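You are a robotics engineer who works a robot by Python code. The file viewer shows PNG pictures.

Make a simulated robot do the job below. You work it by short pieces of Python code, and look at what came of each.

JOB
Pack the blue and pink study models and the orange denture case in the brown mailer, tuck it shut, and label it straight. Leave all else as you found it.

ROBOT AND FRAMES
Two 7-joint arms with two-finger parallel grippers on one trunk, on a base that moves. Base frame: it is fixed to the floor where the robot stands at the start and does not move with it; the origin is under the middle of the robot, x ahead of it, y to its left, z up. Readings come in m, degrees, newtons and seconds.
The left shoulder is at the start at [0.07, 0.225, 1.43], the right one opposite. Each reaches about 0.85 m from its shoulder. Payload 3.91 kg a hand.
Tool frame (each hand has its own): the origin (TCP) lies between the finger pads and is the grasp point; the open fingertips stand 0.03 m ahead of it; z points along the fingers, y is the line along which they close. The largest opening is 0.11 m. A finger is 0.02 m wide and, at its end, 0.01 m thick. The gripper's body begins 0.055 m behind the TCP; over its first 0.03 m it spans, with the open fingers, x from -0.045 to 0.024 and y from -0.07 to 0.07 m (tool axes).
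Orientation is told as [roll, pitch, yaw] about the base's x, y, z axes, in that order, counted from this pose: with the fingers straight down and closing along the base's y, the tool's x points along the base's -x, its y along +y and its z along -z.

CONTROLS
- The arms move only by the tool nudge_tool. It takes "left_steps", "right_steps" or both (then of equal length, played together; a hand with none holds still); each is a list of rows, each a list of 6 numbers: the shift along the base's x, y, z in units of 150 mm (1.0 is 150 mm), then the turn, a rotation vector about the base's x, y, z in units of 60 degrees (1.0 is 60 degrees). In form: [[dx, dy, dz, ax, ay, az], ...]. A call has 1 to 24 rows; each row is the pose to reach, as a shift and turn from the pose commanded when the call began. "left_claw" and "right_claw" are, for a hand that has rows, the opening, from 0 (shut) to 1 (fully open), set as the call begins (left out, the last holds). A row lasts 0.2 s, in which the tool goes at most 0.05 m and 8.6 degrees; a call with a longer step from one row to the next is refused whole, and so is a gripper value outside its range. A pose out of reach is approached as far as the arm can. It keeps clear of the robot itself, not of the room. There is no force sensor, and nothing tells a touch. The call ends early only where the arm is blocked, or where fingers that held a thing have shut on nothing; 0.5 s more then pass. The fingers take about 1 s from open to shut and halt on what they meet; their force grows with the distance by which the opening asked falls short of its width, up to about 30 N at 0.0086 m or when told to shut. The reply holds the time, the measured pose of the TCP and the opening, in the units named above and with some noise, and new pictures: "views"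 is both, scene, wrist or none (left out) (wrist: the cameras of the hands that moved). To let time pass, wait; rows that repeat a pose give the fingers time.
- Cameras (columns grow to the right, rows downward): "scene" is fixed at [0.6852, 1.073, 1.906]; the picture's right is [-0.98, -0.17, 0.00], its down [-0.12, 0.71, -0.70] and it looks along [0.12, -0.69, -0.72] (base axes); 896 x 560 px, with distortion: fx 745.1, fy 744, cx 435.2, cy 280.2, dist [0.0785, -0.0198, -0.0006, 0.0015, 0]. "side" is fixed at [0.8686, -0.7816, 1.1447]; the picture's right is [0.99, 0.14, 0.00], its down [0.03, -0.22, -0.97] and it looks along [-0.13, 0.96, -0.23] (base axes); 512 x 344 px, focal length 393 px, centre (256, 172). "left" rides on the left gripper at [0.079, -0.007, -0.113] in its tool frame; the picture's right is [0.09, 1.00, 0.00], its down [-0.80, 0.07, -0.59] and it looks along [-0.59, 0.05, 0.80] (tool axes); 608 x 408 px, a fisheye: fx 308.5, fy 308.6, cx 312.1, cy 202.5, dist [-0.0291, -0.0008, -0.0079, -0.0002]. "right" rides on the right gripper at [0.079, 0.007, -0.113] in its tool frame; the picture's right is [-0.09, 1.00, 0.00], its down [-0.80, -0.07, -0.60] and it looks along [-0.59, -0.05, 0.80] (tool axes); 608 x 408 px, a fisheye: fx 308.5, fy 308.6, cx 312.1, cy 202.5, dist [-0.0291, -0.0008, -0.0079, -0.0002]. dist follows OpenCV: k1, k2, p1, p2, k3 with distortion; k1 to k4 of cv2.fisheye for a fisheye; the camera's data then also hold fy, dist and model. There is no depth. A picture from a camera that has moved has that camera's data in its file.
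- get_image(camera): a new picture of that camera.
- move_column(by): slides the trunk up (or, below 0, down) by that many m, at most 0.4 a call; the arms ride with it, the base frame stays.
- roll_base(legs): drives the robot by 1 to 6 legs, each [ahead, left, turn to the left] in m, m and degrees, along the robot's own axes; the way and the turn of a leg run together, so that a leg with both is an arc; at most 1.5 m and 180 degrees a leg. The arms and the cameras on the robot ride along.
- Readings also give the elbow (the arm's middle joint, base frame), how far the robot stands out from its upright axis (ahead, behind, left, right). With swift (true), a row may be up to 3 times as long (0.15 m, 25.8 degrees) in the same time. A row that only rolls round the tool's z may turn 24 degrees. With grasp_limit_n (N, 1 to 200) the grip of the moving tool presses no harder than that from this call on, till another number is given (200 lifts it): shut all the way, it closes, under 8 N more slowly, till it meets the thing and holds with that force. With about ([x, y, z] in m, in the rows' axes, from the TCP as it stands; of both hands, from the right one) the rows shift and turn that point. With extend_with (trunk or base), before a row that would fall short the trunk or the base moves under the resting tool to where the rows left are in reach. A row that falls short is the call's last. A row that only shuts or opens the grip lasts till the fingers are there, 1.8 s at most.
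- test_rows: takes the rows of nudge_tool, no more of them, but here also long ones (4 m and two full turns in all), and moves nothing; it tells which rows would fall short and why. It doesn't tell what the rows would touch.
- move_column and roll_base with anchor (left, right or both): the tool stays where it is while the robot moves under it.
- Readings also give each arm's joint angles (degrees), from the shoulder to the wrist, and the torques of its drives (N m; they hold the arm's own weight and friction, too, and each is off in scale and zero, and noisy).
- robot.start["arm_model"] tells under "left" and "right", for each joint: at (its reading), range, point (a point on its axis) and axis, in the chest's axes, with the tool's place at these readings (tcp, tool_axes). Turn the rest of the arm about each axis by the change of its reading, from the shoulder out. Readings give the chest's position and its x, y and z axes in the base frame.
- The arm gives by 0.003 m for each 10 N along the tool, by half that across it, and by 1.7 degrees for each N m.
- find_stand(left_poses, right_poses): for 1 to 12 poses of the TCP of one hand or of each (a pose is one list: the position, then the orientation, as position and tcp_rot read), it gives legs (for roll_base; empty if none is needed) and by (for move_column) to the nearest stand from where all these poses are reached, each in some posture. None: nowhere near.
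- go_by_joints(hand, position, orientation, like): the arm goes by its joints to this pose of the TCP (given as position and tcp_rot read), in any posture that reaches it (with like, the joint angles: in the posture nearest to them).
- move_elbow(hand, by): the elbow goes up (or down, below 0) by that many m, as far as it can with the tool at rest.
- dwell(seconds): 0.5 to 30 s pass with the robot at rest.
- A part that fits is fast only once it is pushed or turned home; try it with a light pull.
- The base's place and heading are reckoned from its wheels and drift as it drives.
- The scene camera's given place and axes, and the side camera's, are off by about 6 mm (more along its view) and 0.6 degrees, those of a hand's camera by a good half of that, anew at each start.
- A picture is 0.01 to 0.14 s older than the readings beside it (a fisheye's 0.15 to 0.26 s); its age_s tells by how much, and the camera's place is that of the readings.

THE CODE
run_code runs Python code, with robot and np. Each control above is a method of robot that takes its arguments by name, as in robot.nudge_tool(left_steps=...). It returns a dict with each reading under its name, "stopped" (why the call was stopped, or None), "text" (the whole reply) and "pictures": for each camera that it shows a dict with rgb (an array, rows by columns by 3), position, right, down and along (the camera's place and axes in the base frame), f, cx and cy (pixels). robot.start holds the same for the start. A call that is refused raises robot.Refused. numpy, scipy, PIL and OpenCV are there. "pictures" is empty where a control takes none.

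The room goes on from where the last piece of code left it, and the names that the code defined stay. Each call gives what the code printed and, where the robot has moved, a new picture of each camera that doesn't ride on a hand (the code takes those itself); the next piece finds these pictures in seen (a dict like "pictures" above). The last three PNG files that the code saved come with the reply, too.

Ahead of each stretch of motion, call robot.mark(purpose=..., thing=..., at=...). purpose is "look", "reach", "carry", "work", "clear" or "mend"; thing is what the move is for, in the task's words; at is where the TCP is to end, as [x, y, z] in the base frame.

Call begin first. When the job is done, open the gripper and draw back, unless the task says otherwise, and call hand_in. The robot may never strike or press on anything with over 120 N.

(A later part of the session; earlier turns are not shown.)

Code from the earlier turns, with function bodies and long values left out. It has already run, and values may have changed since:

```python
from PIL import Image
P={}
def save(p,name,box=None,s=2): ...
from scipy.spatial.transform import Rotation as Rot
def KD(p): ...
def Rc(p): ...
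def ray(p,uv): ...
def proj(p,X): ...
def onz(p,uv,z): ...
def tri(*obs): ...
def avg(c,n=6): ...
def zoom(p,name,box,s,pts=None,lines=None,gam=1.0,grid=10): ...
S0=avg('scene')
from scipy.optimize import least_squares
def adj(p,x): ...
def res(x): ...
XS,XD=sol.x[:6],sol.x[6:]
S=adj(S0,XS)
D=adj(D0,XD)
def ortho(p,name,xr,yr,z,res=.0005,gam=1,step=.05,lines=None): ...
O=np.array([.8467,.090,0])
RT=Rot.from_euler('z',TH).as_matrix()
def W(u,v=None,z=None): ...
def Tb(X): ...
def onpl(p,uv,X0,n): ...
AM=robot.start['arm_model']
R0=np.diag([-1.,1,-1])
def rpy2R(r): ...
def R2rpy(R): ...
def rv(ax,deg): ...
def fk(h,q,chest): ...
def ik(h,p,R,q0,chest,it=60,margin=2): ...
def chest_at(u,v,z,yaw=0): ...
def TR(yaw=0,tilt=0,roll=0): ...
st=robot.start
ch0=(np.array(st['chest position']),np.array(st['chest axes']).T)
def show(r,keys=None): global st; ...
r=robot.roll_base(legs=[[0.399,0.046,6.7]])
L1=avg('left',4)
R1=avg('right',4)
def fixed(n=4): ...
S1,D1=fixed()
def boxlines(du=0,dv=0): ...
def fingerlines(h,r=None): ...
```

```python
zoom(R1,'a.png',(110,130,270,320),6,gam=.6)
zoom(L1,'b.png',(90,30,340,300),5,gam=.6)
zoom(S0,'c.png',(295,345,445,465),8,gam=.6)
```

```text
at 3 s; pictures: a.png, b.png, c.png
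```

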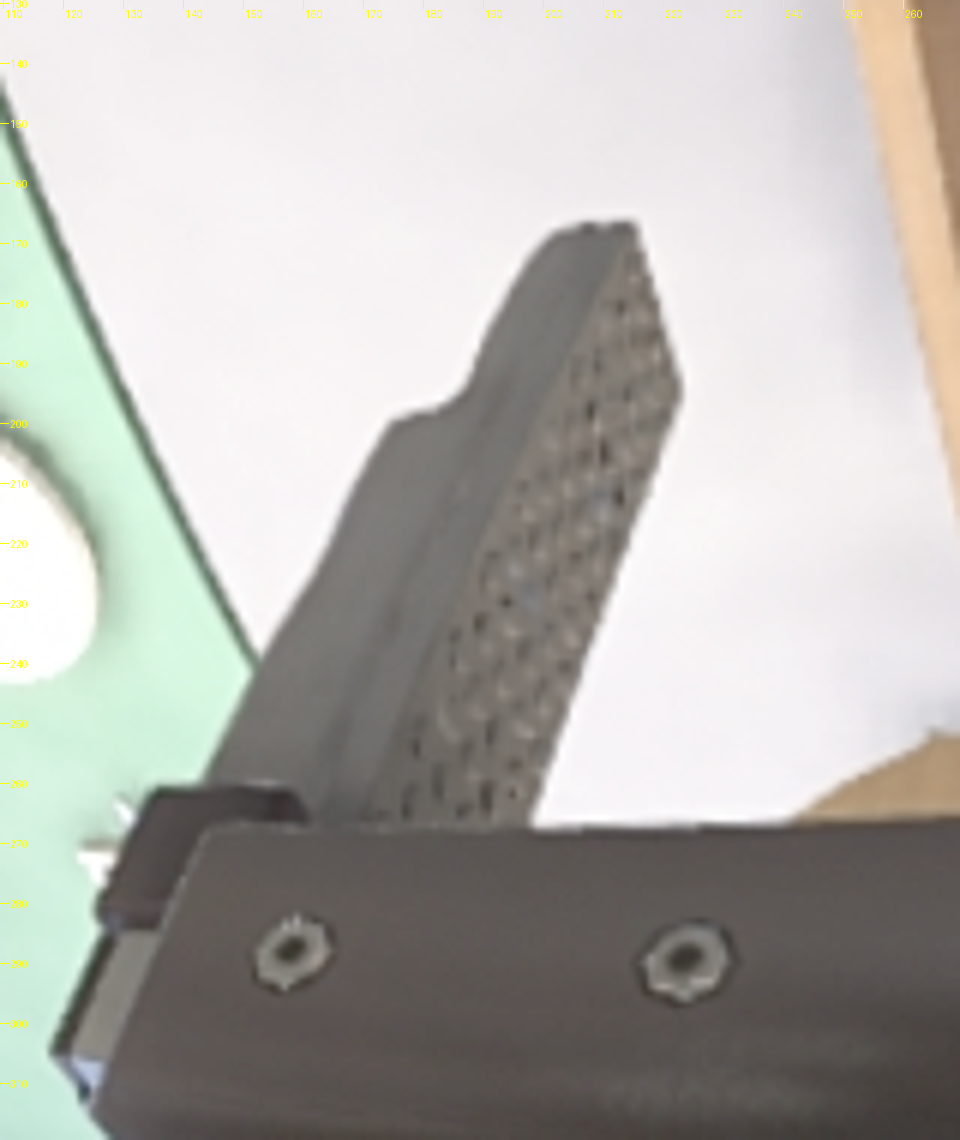

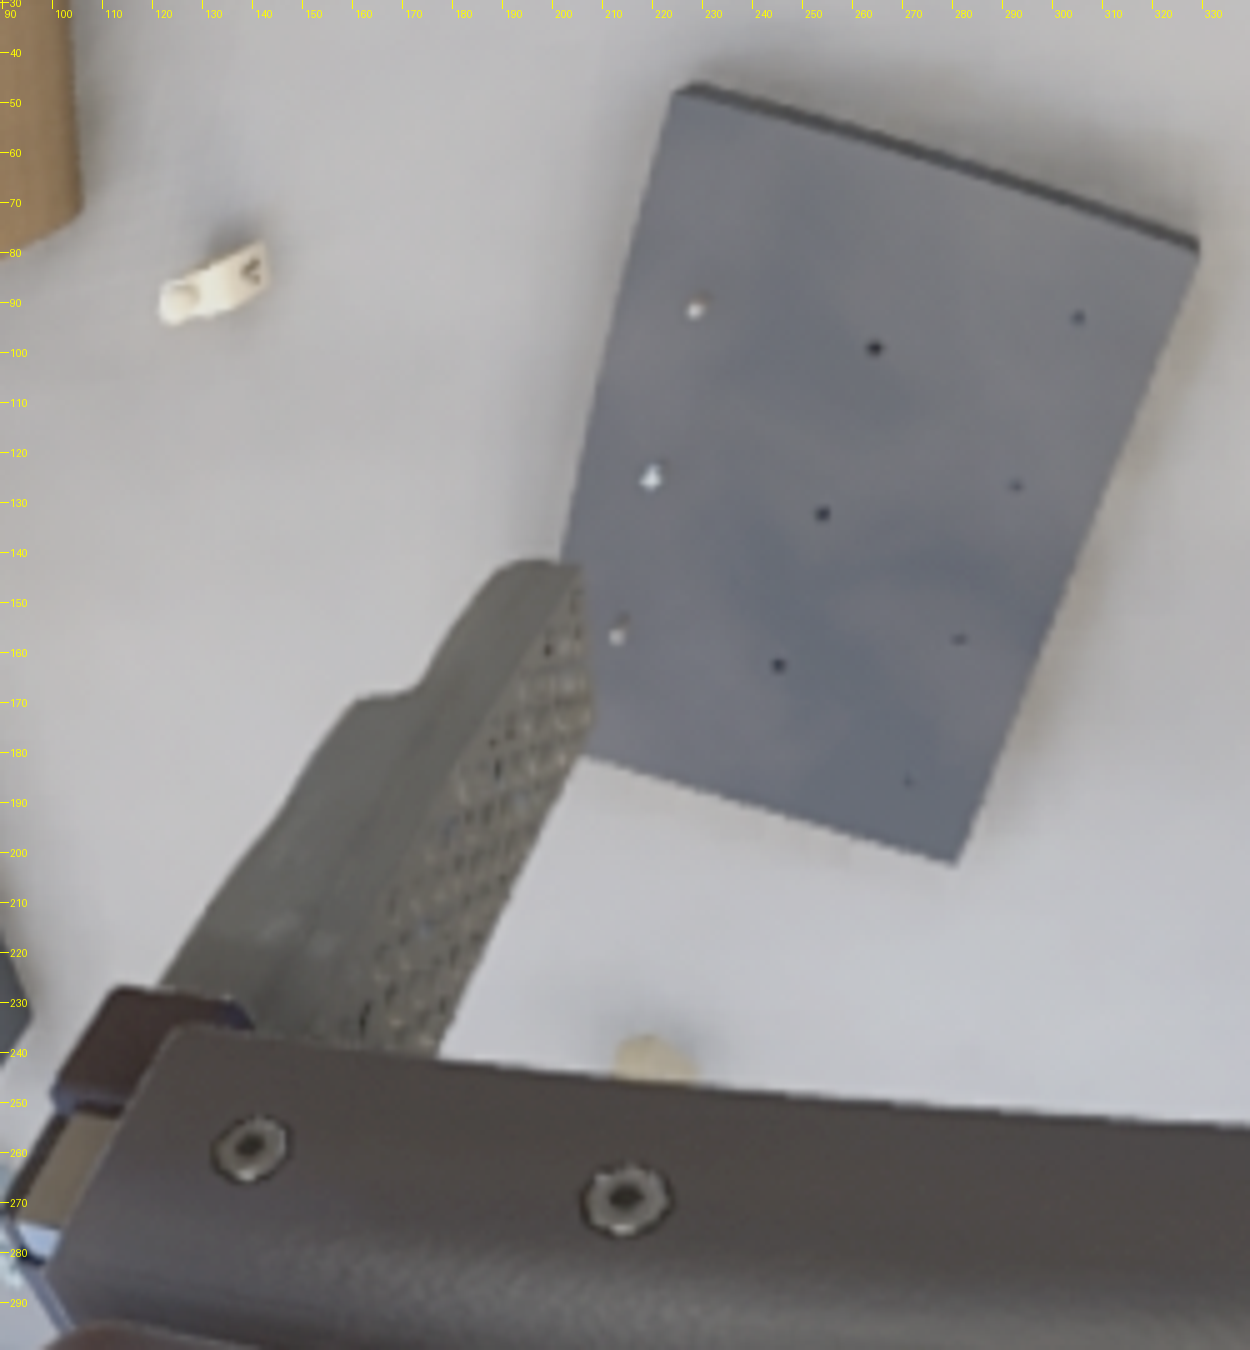

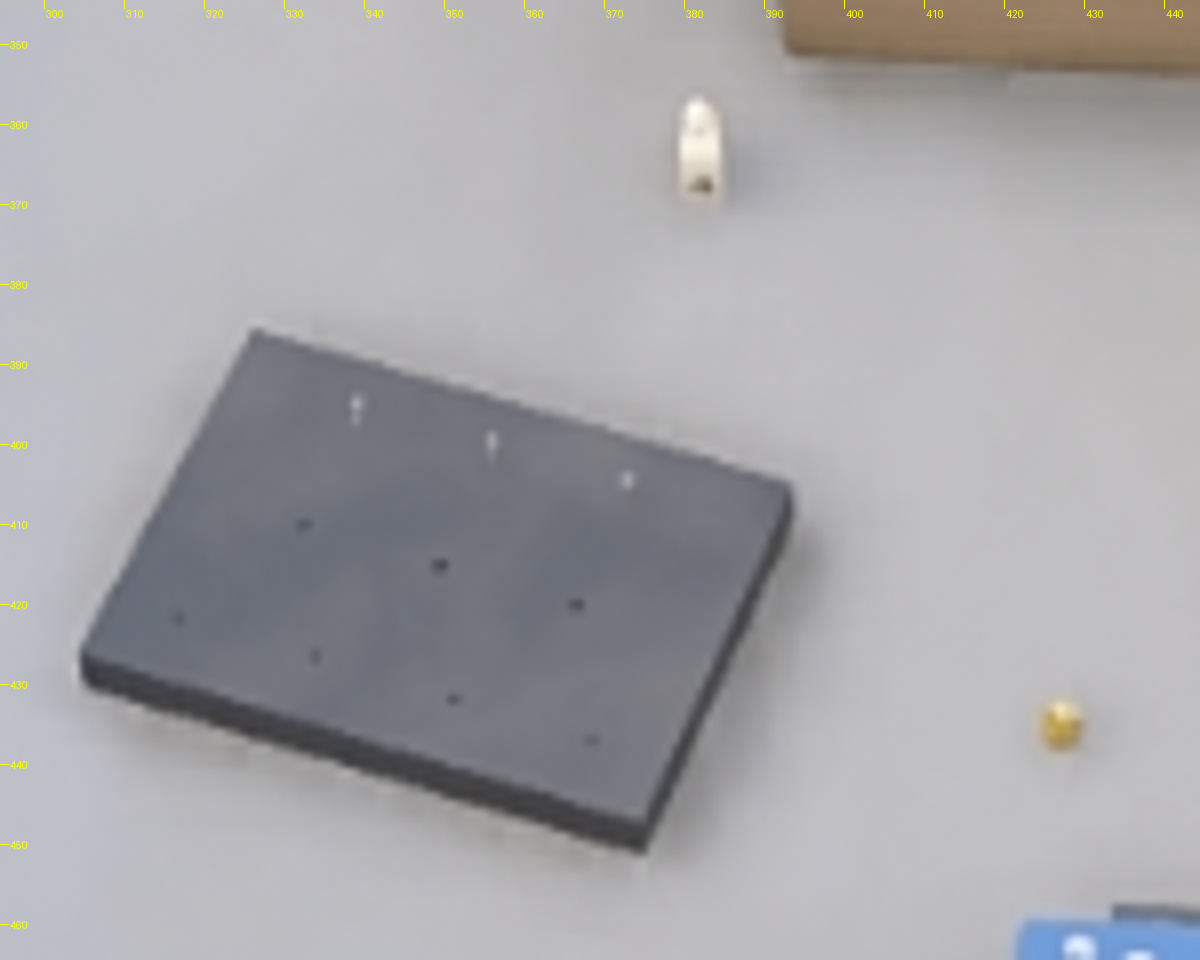

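```python
def adjc(p,x,od=(0,0,0)):
    q=dict(p);R=Rc(p);pos=np.array(p['position'])+R@x[:3];R=R@Rot.from_rotvec(x[3:6]).as_matrix()
    Rz=Rot.from_euler('z',od[2]).as_matrix()
    q['position']=O+Rz@(pos-O)+[od[0],od[1],0];q['right'],q['down'],q['along']=(Rz@R).T
    return q
def toolpt(h,a,r=None):
    r=r or st;return np.array(r[h+'_position'])+rpy2R(r[h+'_tcp_rot'])@np.array(a)
st1=st
tipsL=[((1,-1),(205.8,142.3)),((-1,-1),(208.3,174)),((1,1),(417,159)),((-1,1),(408,188))]
tipsR=[((1,-1),(215.5,166.3)),((-1,-1),(223.3,195)),((1,1),(421,149.5)),((-1,1),(418.5,180.5))]
scrL=[(139.7,259),(214.6,269),(420,280.3),(484.7,278.5)];scrR=[(158,288),(223.7,289.3),(419,276.7),(488,266.5)]
obs=[{'S':(366.5,420),'L':(264.5,99.2)},{'S':(349.5,415.2),'L':(254,132.3)},{'S':(332.5,410),'L':(245.2,162.5)},{'S':(368.5,437),'L':(305.2,93)},{'S':(351.2,431.8),'L':(292.7,126.7)},
{'S':(393.5,404.7),'L':(224,48.2),'R':(522,177.5)},{'S':(375,447),'L':(329.5,80.5),'R':(555.5,188)},{'S':(304.3,425.7),'L':(281,202.5),'D':(354.5,192.3)},
{'S':(392.5,351.3),'L':(106,72)},{'S':(426.9,435),'R':(552.5,137.3)},{'S':(473,243),'D':(264.5,210.5),'R':(250,123.3)},{'S':(470.5,323.5),'D':(265,183.3),'R':(492.7,110.7)},
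{'S':(469.3,354.8),'R':(456.5,86)},{'D':(265,250.3),'R':(264.5,96)},{'S':(385,310),'D':(318,139),'R':(550.7,287)},{'S':(340.8,315.2),'D':(370.5,228.3),'L':(72.5,168)},{'S':(356.3,283.2),'D':(360.2,201.3),'L':(21,176.5)},{'S':(296.8,280.3),'D':(410.8,201.6),'L':(55,254)},
{'S':(327.5,508),'L':(426.5,156.5),'R':(576.5,210)}]
def res2(x,pr=False):
    cams={'S':S,'D':D,'L':adjc(L1,x[:6],x[12:15]),'R':adjc(R1,x[6:12],x[12:15])};r=[]
    for o in obs:
        X,e=tri(*[(cams[k],uv) for k,uv in o.items()])
        if pr:print(list(o),Tb(X),e)
        for k,uv in o.items(): r+=list((proj(cams[k],X)[0]-uv)/(.5 if k in 'SD' else 1.))
    for h,c,xx,tips,scr in [('left',L1,x[:6],tipsL,scrL),('right',R1,x[6:12],tipsR,scrR)]:
        cc=adjc(c,xx)
        for (a,b),uv in tips: r+=list((proj(cc,toolpt(h,[a*(.01+x[15]),b*(.055+x[16]),.03+x[17]],st1))[0]-uv)/.8)
        for y,uv in zip([-.045-x[18],-.027-x[19],.027+x[19],.045+x[18]],scr): r+=list((proj(cc,toolpt(h,[.024+x[20],y,-.065+x[21]],st1))[0]-uv)/1.5)
    for k in (0,6): r+=list(x[k:k+3]/.0035)+list(x[k+3:k+6]/.006)
    r+=list(x[12:14]/.003)+[x[14]/.004]+list(x[15:18]/.0007)+list(x[18:22]/.01)
    return np.array(r)
sol=least_squares(res2,np.zeros(22),x_scale=.01,loss='soft_l1');print(sol.x,sol.cost);_=res2(sol.x,True)
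XC={'left':sol.x[:6],'right':sol.x[6:12]};OD=sol.x[12:15].copy()
cc=adjc(L1,XC['left']);Rl=rpy2R(st1['left_tcp_rot']);pl=np.array(st1['left_position'])
for n,uv,xx in [('rail',(123,236),.023),('rail',(497,258),.023),('rail top',(99,285),.023),('housing',(72,362),.028),('housing',(541,385),.028),('carr',(112,227),.014),('step',(161,170),.011),('tipout',(190,143),.01)]:
    print(n,(onpl(cc,uv,pl+Rl[:,0]*xx,Rl[:,0])-pl)@Rl)
cr=adjc(R1,XC['right'],OD)
print('inner walls',[Tb(onz(cr,uv,.890)).round(4) for uv in [(260.5,127),(284,244),(484.5,116),(474,182),(251.5,127),(277,248)]])
print('floor',[Tb(onz(cr,uv,.804)).round(4) for uv in [(289,199.5),(278,125),(446,115),(422,189.5)]])
print('notch',[Tb(onpl(cr,uv,W(-.0705,0,0),RT[:,0])).round(4) for uv in [(367,113),(378,108),(392,112)]])
cl=adjc(L1,XC['left'],OD)
print('wing',[Tb(onpl(cl,uv,W(.0705,0,0),RT[:,0])).round(4) for uv in [(40,105),(50,105),(55,110),(56.5,121),(51,137),(20,165)]])
print('wing',[Tb(onpl(cr,uv,W(.0705,0,0),RT[:,0])).round(4) for uv in [(286,247),(265,251.5),(243,265),(523,250),(534,258),(550.7,287),(533,305)]])
```

```text
[ 0.0005 -0.001   0.0013  0.0016  0.0029 -0.0001 -0.0034 -0.005  -0.0017  0.0004  0.0005  0.0061 -0.0011 -0.0016  0.0004 -0.0003  0.0011 -0.0003
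  0.0021 -0.0012 -0.0018  0.0013] 13.126037775828955
['S', 'L'] [0.1003 0.2733 0.8153] [0.0002, 0.0002]
['S', 'L'] [0.1311 0.2647 0.8146] [0.0, 0.0]
['S', 'L'] [0.1619 0.2562 0.8151] [0.0002, 0.0002]
['S', 'L'] [0.0929 0.3064 0.8148] [0.0002, 0.0002]
['S', 'L'] [0.1235 0.2981 0.8152] [0.0, 0.0]
['S', 'L', 'R'] [0.0569 0.2377 0.8124] [0.0007, 0.0004, 0.0007]
['S', 'L', 'R'] [0.0802 0.3245 0.8135] [0.0004, 0.0006, 0.0004]
['S', 'L', 'D'] [0.2042 0.291  0.8156] [0.0007, 0.0001, 0.0007]
['S', 'L'] [0.0721 0.1079 0.8004] [0.0, 0.0]
['S', 'R'] [-0.0055  0.2898  0.804 ] [0.0006, 0.0006]
['S', 'D', 'R'] [-0.0726 -0.1092  0.8891] [0.001, 0.0007, 0.0008]
['S', 'D', 'R'] [-0.0723  0.1082  0.8904] [0.0007, 0.0011, 0.0015]
['S', 'R'] [-0.0727  0.1099  0.8039] [0.0006, 0.0006]
['D', 'R'] [-0.0713 -0.1097  0.8028] [0.0003, 0.0003]
['S', 'D', 'R'] [0.0707 0.1771 0.9944] [0.0006, 0.0011, 0.0009]
['S', 'D', 'L'] [0.183  0.0245 0.8019] [0.0005, 0.0005, 0.0009]
['S', 'D', 'L'] [0.1493 0.0053 0.8754] [0.0001, 0.0004, 0.0004]
['S', 'D', 'L'] [0.2646 0.0041 0.8754] [0.0005, 0.0004, 0.0003]
['S', 'L', 'R'] [0.1446 0.4305 0.8031] [0.0012, 0.001, 0.0007]
rail [ 0.023  -0.0555 -0.0569]
rail [ 0.023   0.0549 -0.0567]
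rail top [ 0.023  -0.0546 -0.075 ]
housing [ 0.028  -0.0489 -0.0986]
housing [ 0.028   0.0462 -0.1012]
carr [ 0.014  -0.07   -0.0447]
step [ 0.011  -0.0685 -0.0018]
tipout [ 0.01   -0.0646  0.028 ]
inner walls [array([-0.0684, -0.1015,  0.89  ]), array([ 0.0669, -0.1014,  0.89  ]), array([-0.068 ,  0.1004,  0.89  ]), array([0.0046, 0.1018, 0.89  ]), array([-0.0694, -0.1092,  0.89  ]), array([ 0.0723, -0.1101,  0.89  ])]
floor [array([ 0.0696, -0.1011,  0.804 ]), array([-0.0349, -0.0996,  0.804 ]), array([-0.0353,  0.0986,  0.804 ]), array([0.0703, 0.0765, 0.804 ])]
notch [array([-0.0705, -0.0111,  0.8844]), array([-0.0705,  0.0007,  0.873 ]), array([-0.0705,  0.0107,  0.8848])]
wing [array([0.0705, 0.099 , 0.892 ]), array([0.0705, 0.1191, 0.8974]), array([0.0705, 0.1401, 0.9117]), array([0.0705, 0.1634, 0.9332]), array([0.0705, 0.1802, 0.9552]), array([0.0705, 0.1812, 0.982 ])]
wing [array([ 0.0705, -0.0997,  0.8911]), array([ 0.0705, -0.1226,  0.8962]), array([ 0.0705, -0.1447,  0.9149]), array([0.0705, 0.1673, 0.9352]), array([0.0705, 0.1761, 0.9501]), array([0.0705, 0.1765, 0.9937]), array([0.0705, 0.1422, 1.0081])]
at 3 s; pictures: none, as the robot has not moved
```

```python
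from scipy.spatial.transform import Slerp
from scipy.ndimage import gaussian_filter1d
CMD={}
def sync(r=None,hands=('left','right')):
    r=r or st
    for h in hands: CMD[h]=(np.array(r[h+'_position'],float),rpy2R(r[h+'_tcp_rot']))
sync()
def ang(A,B): return np.degrees(np.linalg.norm(Rot.from_matrix(A@B.T).as_rotvec()))
def path(h,wps,ds=.04,da=7.5,n=None,rnd=0.0,start=None):
    Ps=[start or CMD[h]]+[(np.array(p,float),R) for p,R in wps]
    c=np.r_[0,np.cumsum([max(np.linalg.norm(b[0]-a[0])/ds,ang(a[1],b[1])/da,1e-4) for a,b in zip(Ps,Ps[1:])])]
    n=n or max(1,int(np.ceil(c[-1]-1e-6)))
    t=np.linspace(0,c[-1],n*20+1)
    X=np.array([np.interp(t,c,[p[0][k] for p in Ps]) for k in range(3)]).T
    if rnd:
        m=len(X)-1;E=np.vstack([2*X[0]-X[:0:-1],X,2*X[-1]-X[-2::-1]]);X=gaussian_filter1d(E,rnd*20,axis=0)[m:2*m+1]
    sl=Slerp(c,Rot.from_matrix([p[1] for p in Ps]))
    out=[(X[i*20],sl(min(t[i*20],c[-1])).as_matrix()) for i in range(1,n+1)];out[-1]=Ps[-1]
    return out
def rows(h,ps):
    p0,Rr=CMD[h]
    return [[float(v) for v in np.r_[(p-p0)/.15,np.degrees(Rot.from_matrix(R@Rr.T).as_rotvec())/60]] for p,R in ps]
def pad(L,R):
    if L and R:
        n=max(len(L),len(R));L=L+[L[-1]]*(n-len(L));R=R+[R[-1]]*(n-len(R))
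    return L,R
def test(L=None,R=None):
    L,R=pad(L,R);kw={}
    for h,ps in (('left',L),('right',R)):
        if ps:
            if len(ps)>24: ps=[ps[i] for i in np.linspace(0,len(ps)-1,24).round().astype(int)]
            kw[h+'_steps']=rows(h,ps)
    t=robot.test_rows(**kw)['text'];print('TEST',len(L or R),t);return 'short:' not in t and 'would fall short' not in t
def go(L=None,R=None,lw=None,rw=None,quiet=False,**k):
    global st
    L,R=pad(L,R);n=len(L or R)
    for i in range(0,n,24):
        kw=dict(k)
        if L: kw['left_steps']=rows('left',L[i:i+24])
        if R: kw['right_steps']=rows('right',R[i:i+24])
        if lw is not None: kw['left_claw']=min(1,lw/.11)
        if rw is not None: kw['right_claw']=min(1,rw/.11)
        r=robot.nudge_tool(**kw);st=r
        extra=[l for l in r['text'].split('\n') if not l.startswith(('clock','left_','right_','trunk travel','robot x','stands out','chest '))]
        if extra: print('>>',extra)
        bad=r['stopped'] or any('short' in l for l in extra)
        if bad: sync(r,[h for h,ps in (('left',L),('right',R)) if ps]);break
        if L: CMD['left']=L[i:i+24][-1]
        if R: CMD['right']=R[i:i+24][-1]
    if not quiet or bad: show(r)
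    return not bad
def chest(r=None):
    r=r or st;return (np.array(r['chest position']),np.array(r['chest axes']).T)
def wrist(h,n=3,od=True): return adjc(avg(h,n),XC[h],OD if od else (0,0,0))
def posts(h,p,R,ch):
    for q2 in (5,20,35,50,65):
        q,e,pts=ik(h,np.array(p),R,[20,q2,-q2*.7,75,0,-70,0],ch)
        print('  ',q.round(0),round(e,4),'elbow',Tb(pts[3]).round(3),'wrist',Tb(pts[5]).round(3))
ch=chest_at(-.25,.03,1.31)
print('blue');posts('right',W(.372,-.051,.835),TR(-4,20),ch)
print('pink');posts('left',W(.385,.353,.835),TR(65,5),ch)
print('case');posts('left',W(.417,.225,.84),TR(34,20),ch)
print('ready R');posts('right',W(.02,-.30,1.06),TR(0,20),chest())
ch=chest_at(-.25,.03,1.43)
print('boxR');posts('right',W(.03,-.04,.84),TR(0,20),ch)
print('boxR up');posts('right',W(.0,-.04,.94),TR(0,20),ch)
print('boxL up');posts('left',W(-.02,0,.94),TR(0,5),ch)
```

```text
blue
   [ 26.  -6. -21.  61.  13. -68.  13.] 0.0 elbow [-0.032 -0.157  1.05 ] wrist [ 0.307 -0.046  1.014]
   [ 26.  -5. -21.  61.  11. -69.  16.] 0.0 elbow [-0.031 -0.162  1.05 ] wrist [ 0.307 -0.046  1.014]
   [ 26.  -4. -22.  61.   8. -69.  18.] 0.0 elbow [-0.031 -0.166  1.05 ] wrist [ 0.307 -0.046  1.014]
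   [ 26.  -3. -23.  61.   5. -69.  22.] 0.0 elbow [-0.029 -0.17   1.051] wrist [ 0.307 -0.046  1.014]
   [ 27.  -2. -24.  62.   1. -69.  27.] 0.0 elbow [-0.027 -0.177  1.051] wrist [ 0.307 -0.046  1.014]
pink
   [ 43.   3.   6.  37.  27. -76.  33.] 0.0 elbow [0.04  0.271 1.104] wrist [0.378 0.338 1.024]
   [ 42.   3.   5.  38.  25. -77.  34.] 0.0002 elbow [0.038 0.272 1.103] wrist [0.378 0.338 1.024]
   [ 42.   3.   5.  38.  24. -77.  35.] 0.0 elbow [0.038 0.273 1.102] wrist [0.378 0.338 1.024]
   [ 42.   3.   5.  39.  23. -77.  37.] 0.0001 elbow [0.037 0.274 1.101] wrist [0.378 0.338 1.024]
   [ 41.   4.   4.  39.  21. -78.  39.] 0.0001 elbow [0.035 0.276 1.1  ] wrist [0.378 0.338 1.024]
case
   [ 37.  -3. -14.  46.  24. -67.  24.] 0.0 elbow [0.016 0.231 1.083] wrist [0.363 0.189 1.019]
   [ 36.  -3. -15.  46.  21. -67.  27.] 0.0 elbow [0.015 0.236 1.082] wrist [0.363 0.189 1.019]
   [ 36.  -2. -16.  47.  19. -68.  30.] 0.0001 elbow [0.015 0.239 1.081] wrist [0.363 0.189 1.019]
   [ 36.  -1. -16.  47.  17. -68.  32.] 0.0001 elbow [0.015 0.243 1.08 ] wrist [0.363 0.189 1.019]
   [ 36.   0. -18.  48.  13. -69.  37.] 0.0 elbow [0.015 0.249 1.08 ] wrist [0.363 0.189 1.019]
ready R
   [  0. -11.  26. 114. -14. -92. -14.] 0.0 elbow [-0.353 -0.148  1.133] wrist [-0.045 -0.3    1.239]
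   [  1. -11.  27. 114. -17. -92. -12.] 0.0 elbow [-0.351 -0.146  1.134] wrist [-0.045 -0.3    1.239]
   [  1. -11.  28. 114. -20. -92. -10.] 0.0 elbow [-0.349 -0.145  1.134] wrist [-0.045 -0.3    1.239]
   [  2. -12.  29. 114. -25. -93.  -6.] 0.0 elbow [-0.346 -0.142  1.135] wrist [-0.045 -0.3    1.239]
   [  4. -13.  33. 113. -38. -93.   2.] 0.0 elbow [-0.335 -0.137  1.137] wrist [-0.045 -0.3    1.239]
boxR
   [-22.  14. -45.  97.  34. -52.  15.] 0.0 elbow [-0.277 -0.255  1.152] wrist [-0.035 -0.04   1.019]
   [-18.  19. -51.  97.  33. -54.  24.] 0.0 elbow [-0.254 -0.28   1.152] wrist [-0.035 -0.04   1.019]
   [-13.  23. -57.  97.  30. -57.  33.] 0.0002 elbow [-0.232 -0.3    1.153] wrist [-0.035 -0.04   1.019]
   [ -8.  28. -64.  97.  26. -59.  43.] 0.0 elbow [-0.205 -0.318  1.157] wrist [-0.035 -0.04   1.019]
   [  1.  32. -73.  98.  19. -61.  59.] 0.0001 elbow [-0.165 -0.338  1.166] wrist [-0.035 -0.04   1.019]
boxR up
   [ -2.  33. -79. 117.  59. -72.  23.] 0.0 elbow [-0.182 -0.345  1.169] wrist [-0.065 -0.04   1.119]
   [  5.  37. -85. 118.  49. -75.  38.] 0.0001 elbow [-0.152 -0.362  1.181] wrist [-0.065 -0.04   1.119]
   [ 10.  40. -89. 119.  37. -76.  52.] 0.0 elbow [-0.133 -0.373  1.192] wrist [-0.065 -0.04   1.119]
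   [ 15.  42. -90. 120.  22. -77.  68.] 0.0 elbow [-0.117 -0.382  1.203] wrist [-0.065 -0.04   1.119]
   [ 20.  43. -90. 120.   1. -77.  89.] 0.0 elbow [-0.1   -0.387  1.212] wrist [-0.065 -0.04   1.119]
boxL up
   [ -1.  17. -72. 108.  27. -90.  45.] 0.0001 elbow [-0.176  0.325  1.138] wrist [-0.037 -0.     1.129]
   [ -2.  18. -70. 108.  21. -90.  50.] 0.0 elbow [-0.179  0.327  1.139] wrist [-0.037 -0.     1.129]
   [ -2.  18. -68. 109.  15. -90.  55.] 0.0 elbow [-0.181  0.328  1.139] wrist [-0.037 -0.     1.129]
   [ -3.  18. -66. 109.   7. -90.  61.] 0.0 elbow [-0.184  0.328  1.139] wrist [-0.037 -0.     1.129]
   [ -4.  17. -63. 109.  -7. -90.  71.] 0.0 elbow [-0.188  0.327  1.139] wrist [-0.037  0.     1.129]
at 3 s; pictures: none, as the robot has not moved
```

```python
LID=np.array([W(.072,v,z) for v,z in [(-.178,.95),(-.178,.995),(-.14,1.01),(-.097,1.028),(-.095,1.06),(-.095,1.095),(-.08,1.108),(-.04,1.108),(0,1.108),(.04,1.108),(.08,1.108),(.095,1.095),(.095,1.06),(.097,1.028),(.14,1.01),(.178,.995),(.178,.95)]])
def segd(a,b,Q):
    t=np.clip((Q-a)@(b-a)/((b-a)@(b-a)),0,1);return np.linalg.norm(Q-a-t[:,None]*(b-a),axis=1).min()
def ik5(h,p,R,q0,ch,j5):
    old=AM[h]['range'][4];AM[h]['range'][4]=[j5-2,j5+2.0000001];q0=list(q0);q0[4]=j5
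    try: return ik(h,np.array(p),R,q0,ch)
    finally: AM[h]['range'][4]=old
for stand in [(-.22,-.02,1.39),(-.22,-.03,1.41),(-.24,-.04,1.38),(-.20,-.03,1.43)]:
    ch=chest_at(*stand);print(stand)
    for h,p,R in [('right',W(.372,-.051,.835),TR(-4,20)),('left',W(.417,.225,.84),TR(34,20))]:
        for j5 in (-40,-20,0,20):
            q,e,pts=ik5(h,p,R,[25,0,-15,50,0,-70,0],ch,j5)
            print('  ',h,q.round(0),round(e,4),'elbow',Tb(pts[3]).round(3),'lid d',round(min(segd(pts[3],pts[4],LID),segd(pts[1],pts[3],LID)),3))
for v,z,t,ro in [(-.19,1.08,20,0),(-.19,1.08,20,-8),(-.22,1.08,20,-12),(-.22,1.08,30,-8)]:
    test(R=path('right',[(W(0.0,v,z),TR(0,t,ro))]))
print('leg',[Tb(onz(adjc(P['right'],XC['right']),uv,0)) for uv in [(271,147),(286,144)]])
```

```text
(-0.22, -0.02, 1.39)
   right [ 52.   2. -82.  37. -40. -35. 109.] 0.0 elbow [ 0.091 -0.234  1.209] lid d 0.142
   right [ 36.   1. -49.  44. -20. -53.  68.] 0.0 elbow [ 0.039 -0.235  1.156] lid d 0.105
   right [ 29.  -5. -35.  46.   0. -57.  39.] 0.0 elbow [ 0.01  -0.209  1.137] lid d 0.07
   right [ 26. -14. -21.  44.  20. -53.  10.] 0.0001 elbow [-0.005 -0.168  1.138] lid d 0.033
   left [ 51.  15. -65.  30. -40. -37. 112.] 0.0001 elbow [0.086 0.265 1.213] lid d 0.195
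   left [ 38.  12. -33.  39. -20. -54.  76.] 0.0002 elbow [0.046 0.258 1.168] lid d 0.163
   left [ 33.   6. -19.  41.   0. -58.  49.] 0.0 elbow [0.03  0.229 1.15 ] lid d 0.131
   left [ 33.  -2.  -5.  39.  20. -54.  21.] 0.0 elbow [0.031 0.192 1.15 ] lid d 0.098
(-0.22, -0.03, 1.41)
   right [  56.   -8. -104.   23.  -40.  -17.  125.] 0.0002 elbow [ 0.094 -0.193  1.244] lid d 0.139
   right [ 39.  -3. -54.  34. -20. -47.  71.] 0.0001 elbow [ 0.051 -0.224  1.188] lid d 0.11
   right [ 32.  -8. -37.  37.   0. -52.  41.] 0.0001 elbow [ 0.022 -0.204  1.168] lid d 0.075
   right [ 30. -16. -19.  34.  20. -47.  10.] 0.0 elbow [ 0.01  -0.165  1.171] lid d 0.045
   left [ 56.   7. -83.  14. -40. -21. 121.] 0.0002 elbow [0.101 0.213 1.244] lid d 0.183
   left [ 41.  11. -37.  30. -20. -48.  77.] 0.0 elbow [0.059 0.24  1.197] lid d 0.163
   left [ 35.   5. -18.  33.   0. -52.  48.] 0.0 elbow [0.041 0.216 1.178] lid d 0.13
   left [ 36.  -3.  -1.  30.  20. -48.  19.] 0.0002 elbow [0.045 0.18  1.181] lid d 0.104
(-0.24, -0.04, 1.38)
   right [ 55.  -7. -83.  23. -40. -30. 107.] 0.0001 elbow [ 0.075 -0.208  1.214] lid d 0.127
   right [ 41.  -5. -49.  34. -20. -51.  68.] 0.0001 elbow [ 0.039 -0.226  1.166] lid d 0.102
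   right [ 35.  -9. -35.  37.   0. -55.  39.] 0.0001 elbow [ 0.013 -0.207  1.148] lid d 0.071
   right [ 33. -17. -20.  34.  20. -51.  11.] 0.0 elbow [ 0.003 -0.171  1.152] lid d 0.039
   left [ 56.  10. -67.  17. -40. -30. 109.] 0.0001 elbow [0.084 0.221 1.221] lid d 0.17
   left [ 43.  11. -31.  31. -20. -52.  72.] 0.0002 elbow [0.045 0.233 1.174] lid d 0.148
   left [ 38.   6. -16.  34.   0. -56.  45.] 0.0 elbow [0.031 0.208 1.157] lid d 0.117
   left [ 39.  -2.  -1.  31.  20. -52.  18.] 0.0001 elbow [0.036 0.175 1.16 ] lid d 0.09
(-0.2, -0.03, 1.43)
   right [  58.  -10. -122.   25.  -40.   -9.  141.] 0.0133 elbow [ 0.11  -0.196  1.257] lid d 0.154
   right [ 38.  -2. -59.  35. -20. -45.  76.] 0.0 elbow [ 0.065 -0.229  1.202] lid d 0.121
   right [ 29.  -7. -39.  38.   0. -50.  44.] 0.0002 elbow [ 0.031 -0.209  1.18 ] lid d 0.084
   right [ 26. -16. -20.  35.  20. -45.  11.] 0.0 elbow [ 0.017 -0.167  1.182] lid d 0.054
   left [  56.    9. -103.   20.  -40.  -11.  139.] 0.0004 elbow [0.119 0.222 1.262] lid d 0.201
   left [ 38.  13. -39.  32. -20. -47.  80.] 0.0 elbow [0.066 0.247 1.207] lid d 0.173
   left [ 32.   6. -19.  35.   0. -51.  49.] 0.0 elbow [0.046 0.219 1.187] lid d 0.137
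   left [ 32.  -3.  -0.  32.  20. -47.  19.] 0.0001 elbow [0.049 0.179 1.188] lid d 0.108
TEST 5 every row is in reach
TEST 5 every row is in reach
TEST 5 every row is in reach
TEST 5 every row is in reach
leg [array([-0.0791, -0.3749,  0.    ]), array([-0.0784, -0.3117,  0.    ])]
at 3 s; pictures: scene, side
```

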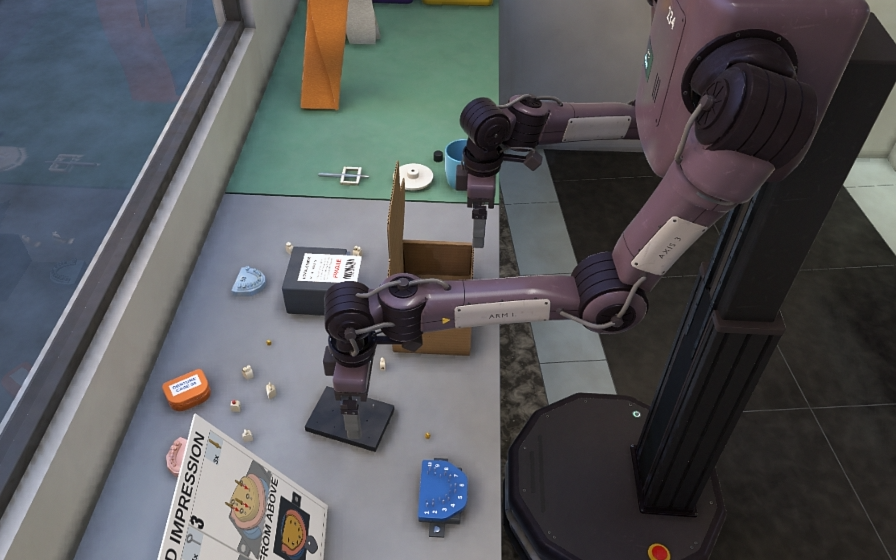

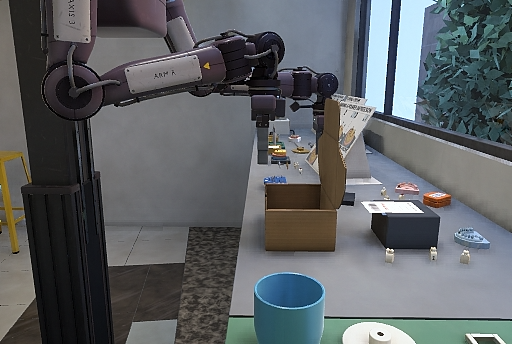

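```python
def tcp_from_tip(tip,R): return np.array(tip)-R[:,2]*.03
sh=RT@np.array([.243,-.042,0])
Rb=TR(-4,20);gb=tcp_from_tip([1.2345,.0845,.8065],Rb)
Rcs=TR(34,20);gc=tcp_from_tip([1.243,.369,.811],Rcs)
print(Tb(gb),Tb(gc))
readyR=(W(-.02,-.19,1.08),TR(0,20));readyL=(W(.10,.30,.95),TR(20,15))
up=np.array([0,0,1.])
test(L=path('left',[readyL,(gc-sh+.09*up,Rcs),(gc-sh,Rcs)]),R=path('right',[readyR,(gb-sh+.11*up,Rb),(gb-sh,Rb)]))
```

```text
[ 0.3743 -0.05    0.8347] [0.4176 0.2251 0.8392]
TEST 14 every row is in reach
at 3 s; pictures: scene, side
```

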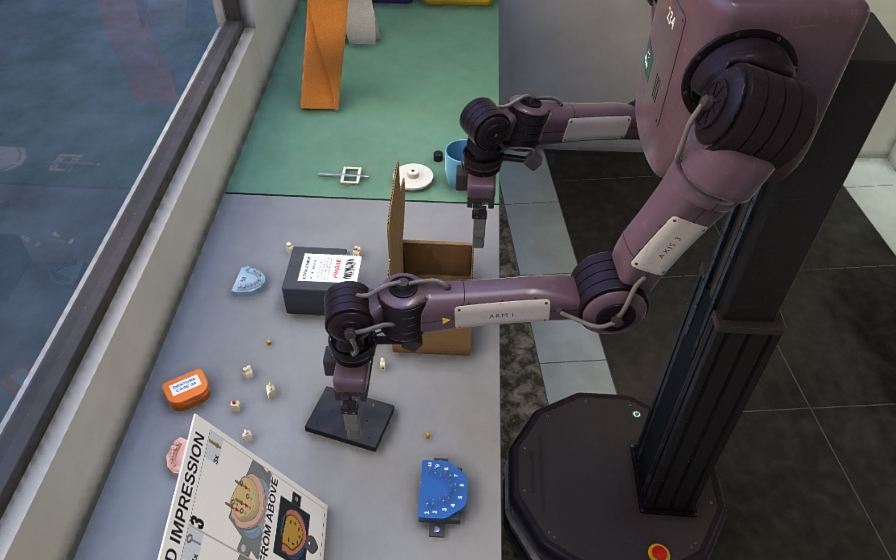

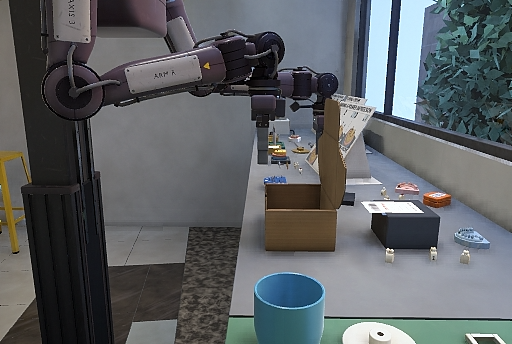

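```python
robot.mark(purpose='reach',thing='blue study model',at=list(map(float,gb)))
if go(R=path('right',[readyR]),rw=.09):
    r=robot.roll_base(legs=[[.243,-.042,0]]);show(r);sync()
    L2=wrist('left');R2=wrist('right');st2=st
    save(L2,'a.png',None,2);save(R2,'b.png',None,2)
```

```text
>> ["right joints allow a turn about the tool's z of: [210.0, -50.0]"]
stopped: None t 4.7 base [0.4036, 0.0705, 6.6] chest z 1.4307
left T [0.1045 0.3135 0.948 ] rot [-0.1, 0.1, 6.5] w 0.1099 q [18.5, 2.1, 6.3, 72.6, 3.8, -91.1, -10.4] elb [-0.256  0.268  1.154]
right T [-0.0213 -0.1896  1.0798] rot [0.2, -19.7, 6.7] w 0.0899 q [-13.9, -4.1, 3.9, 127.5, -14.8, -93.7, 9.0] elb [-0.424 -0.174  1.134]
stopped: None t 7.3 base [0.6566, 0.054, 6.8] chest z 1.4305
left T [0.3523 0.2715 0.9468] rot [0.0, 0.1, 6.8] w 0.1099 q [18.5, 2.1, 6.2, 72.5, 3.8, -91.1, -10.4] elb [-0.01   0.225  1.154]
right T [ 0.2311 -0.2333  1.0774] rot [0.0, -19.7, 6.9] w 0.0899 q [-14.0, -3.7, 3.7, 127.6, -14.8, -93.5, 9.4] elb [-0.176 -0.219  1.134]
at 7 s; pictures: scene, side, a.png, b.png
```

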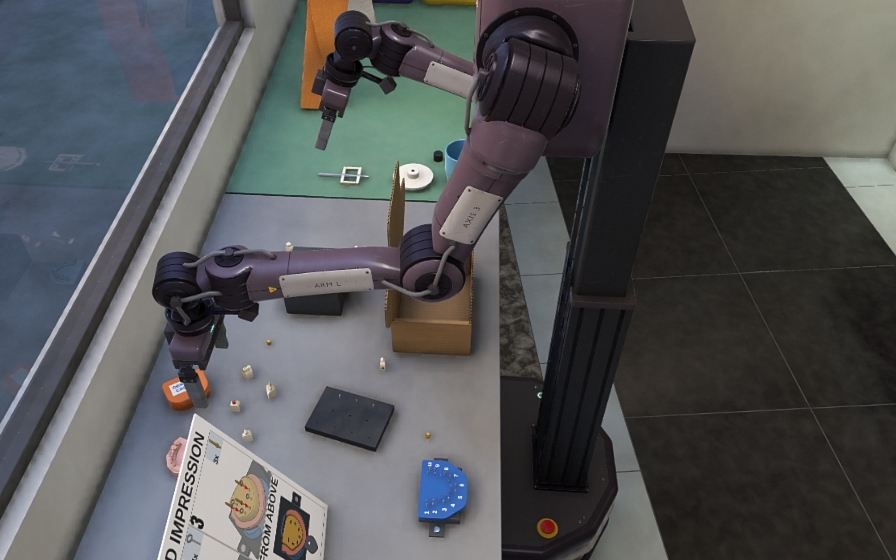

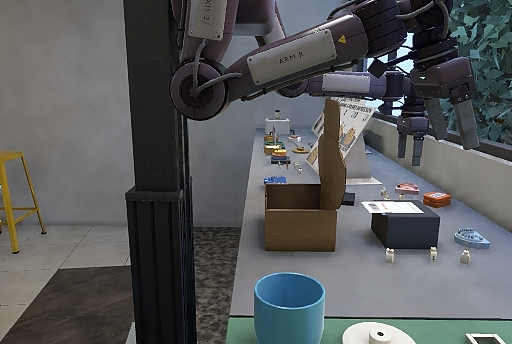

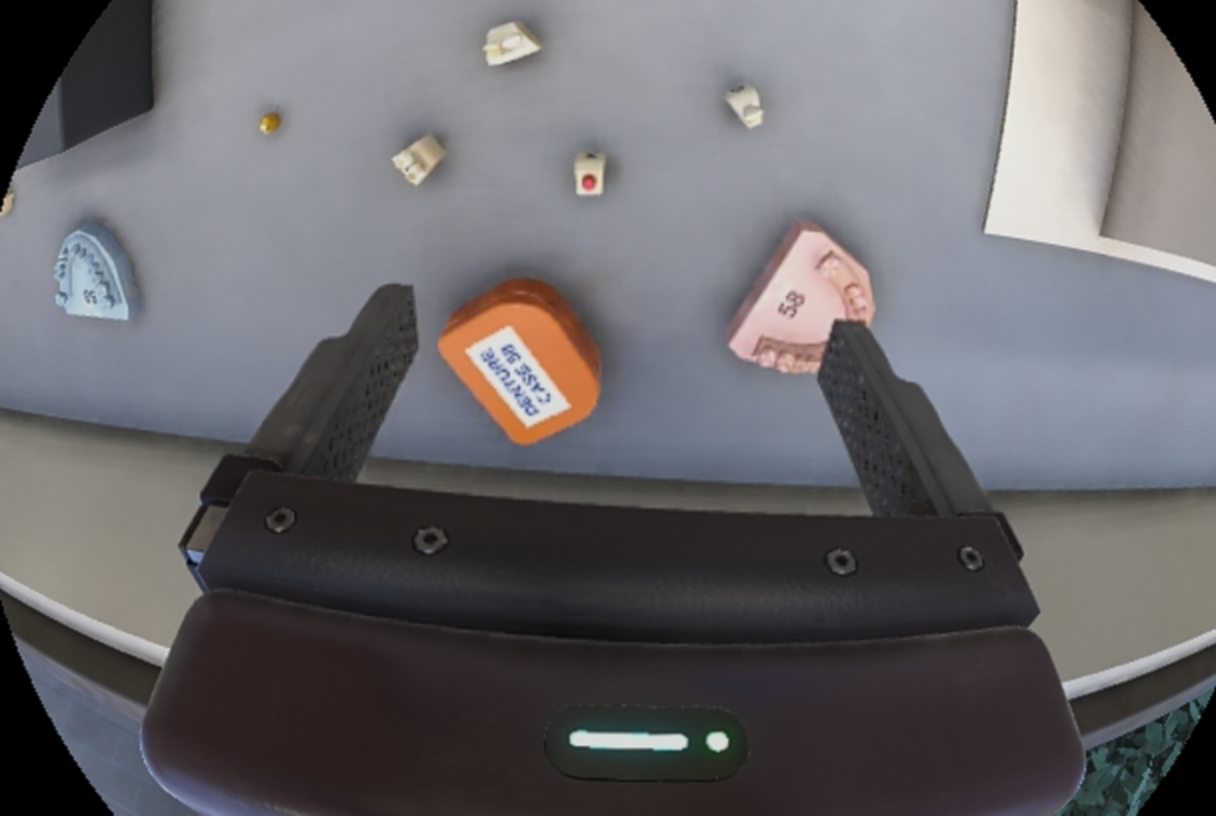

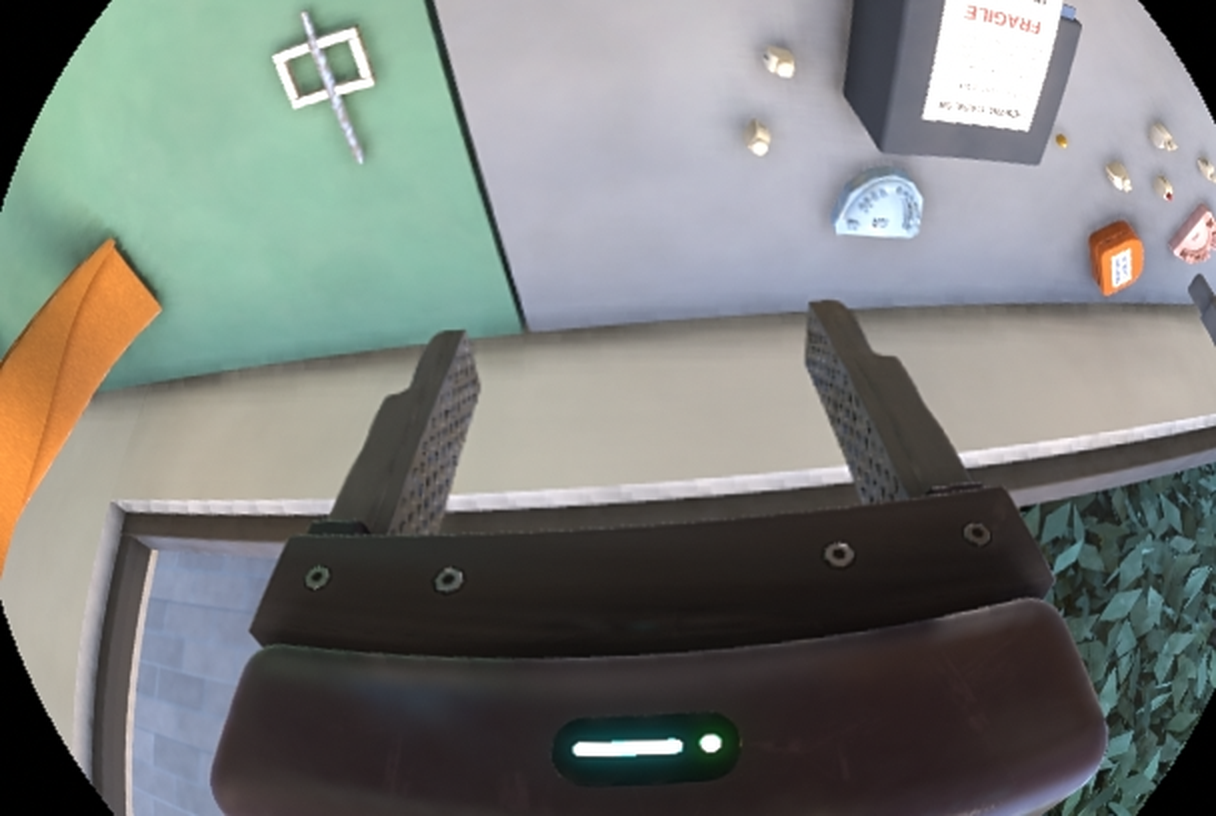

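```python
L2=wrist('left',od=False);R2=wrist('right',od=False)
print(tri((L2,(258.5,188)),(R2,(560.3,133))),tri((L2,(294.3,91)),(S,(233.5,401.5))),onz(L2,(294.3,91),.823))
ortho(L2,'a.png',(1.13,1.25),(.43,.55),.8135,res=.00015,step=.01)
ortho(L2,'b.png',(1.18,1.31),(.30,.43),.829,res=.00015,step=.01)
a=ortho(L2,'c1.png',(1.18,1.28),(.03,.14),.8135,res=.00016,step=.01);b=ortho(R2,'c2.png',(1.18,1.28),(.03,.14),.8135,res=.00016,step=.01)
import os
def join(names,out):
    ims=[Image.open(n).copy() for n in names];Wd=sum(i.width for i in ims);H=max(i.height for i in ims);im=Image.new('RGB',(Wd,H));x=0
    for i in ims: im.paste(i,(x,0));x+=i.width
    for n in names: os.remove(n)
    im.save(out)
join(['c1.png','c2.png'],'c.png')
```

```text
(array([1.2482, 0.3692, 0.8251]), [0.0004, 0.0004]) (array([1.1496, 0.3846, 0.8288]), [0.0028, 0.0028]) [1.1541 0.3852 0.823 ]
at 7 s; pictures: a.png, b.png, c.png
```

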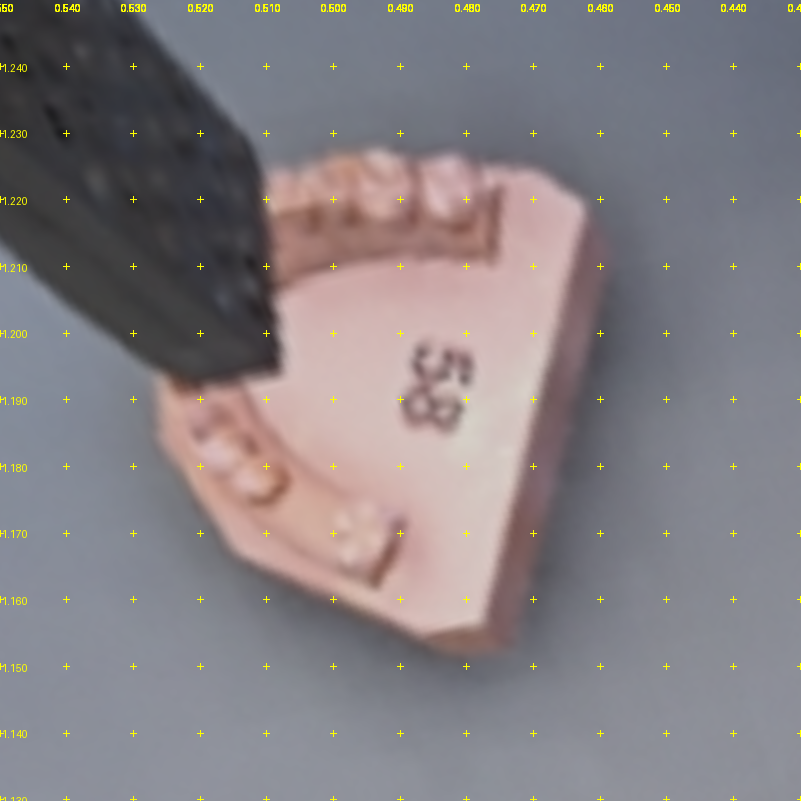

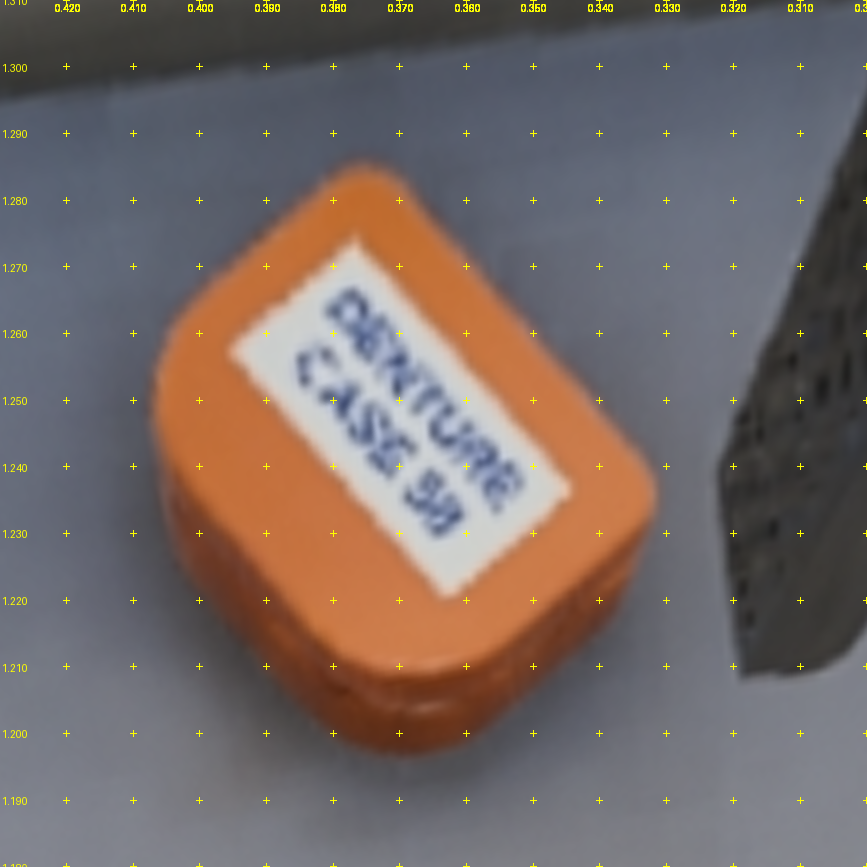

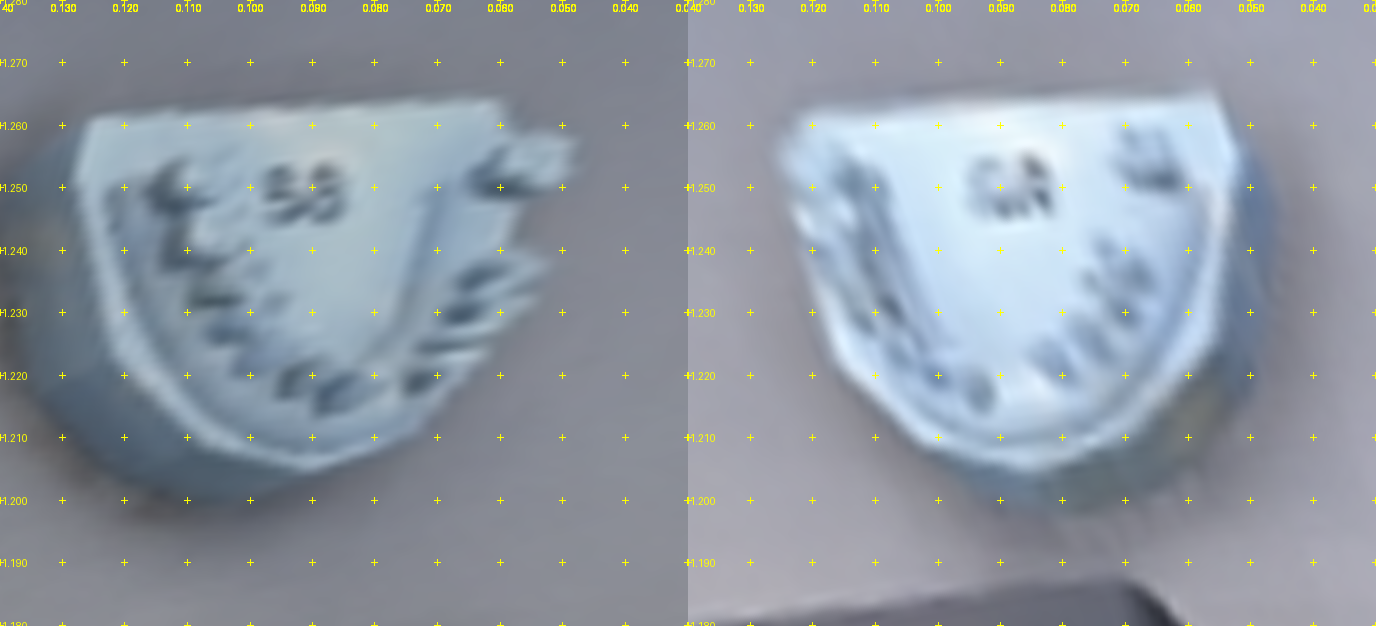

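```python
gb=tcp_from_tip([1.240,.089,.8065],Rb);gc=tcp_from_tip([1.246,.372,.811],Rcs)
def sim(h,ps,pr=True):
    q=st[h+'_joint angles'];out=[]
    for p,R in ps:
        q,e,pts=ik(h,p,R,q,chest());d=min(segd(pts[3],pts[4],LID),segd(pts[1],pts[3],LID),segd(pts[4],pts[5],LID));out.append(d)
        if pr:print(h,Tb(p).round(3),q.round(0),round(e,4),'elb',Tb(pts[3]).round(3),round(d,3))
    return min(out)
pR=path('right',[(gb+.10*up,Rb),(gb+.045*up,Rb)],rnd=.7);pL=path('left',[(gc+.08*up,Rcs),(gc+.045*up,Rcs)],n=len(pR),rnd=.7)
d=sim('right',pR)
if test(pL,pR) and d>.07:
    robot.mark(purpose='reach',thing='blue study model and orange denture case',at=list(map(float,gb)))
    go(pL,pR,lw=.078,rw=.09)
    L3=wrist('left',od=False);R3=wrist('right',od=False);st3=st
    save(np.hstack([L3['rgb'],R3['rgb']]),'a.png',None,1.5)
```

```text
right [ 0.251 -0.208  1.058] [-10.   2.  -3. 121. -14. -91.  18.] 0.0001 elb [-0.154 -0.247  1.132] 0.171
right [ 0.271 -0.183  1.039] [ -6.   5.  -9. 114. -12. -88.  24.] 0.0 elb [-0.132 -0.264  1.131] 0.156
right [ 0.291 -0.159  1.02 ] [ -1.   8. -16. 107. -10. -85.  29.] 0.0 elb [-0.107 -0.273  1.132] 0.14
right [ 0.31  -0.134  1.001] [  4.   8. -21. 100.  -8. -83.  32.] 0.0 elb [-0.081 -0.275  1.135] 0.127
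right [ 0.33  -0.109  0.982] [  9.   7. -26.  92.  -6. -79.  35.] 0.0 elb [-0.055 -0.269  1.139] 0.115
right [ 0.35  -0.084  0.963] [ 15.   5. -30.  83.  -3. -76.  37.] 0.0 elb [-0.029 -0.257  1.145] 0.105
right [ 0.368 -0.061  0.943] [ 19.   2. -33.  73.  -2. -72.  38.] 0.0001 elb [-0.006 -0.24   1.153] 0.097
right [ 0.378 -0.049  0.915] [ 23.  -0. -35.  63.  -0. -67.  39.] 0.0 elb [ 0.009 -0.226  1.16 ] 0.09
right [ 0.38  -0.046  0.88 ] [ 25.  -2. -36.  54.   0. -60.  40.] 0.0001 elb [ 0.018 -0.216  1.165] 0.084
TEST 9 every row is in reach
>> ["left joints allow a turn about the tool's z of: [350.0, -50.0]", "right joints allow a turn about the tool's z of: [30.0, -340.0]"]
stopped: None t 10.3 base [0.6567, 0.054, 6.8] chest z 1.4305
left T [0.421  0.2289 0.8867] rot [0.0, -19.8, 40.4] w 0.0781 q [24.8, -2.1, -6.2, 52.2, 24.1, -59.2, 17.7] elb [0.022 0.201 1.17 ]
right T [ 0.3773 -0.0465  0.8803] rot [0.2, -20.4, 2.7] w 0.0899 q [22.8, -1.8, -36.0, 57.0, 2.2, -60.5, 37.9] elb [ 0.011 -0.219  1.161]
at 10 s; pictures: scene, side, a.png
```

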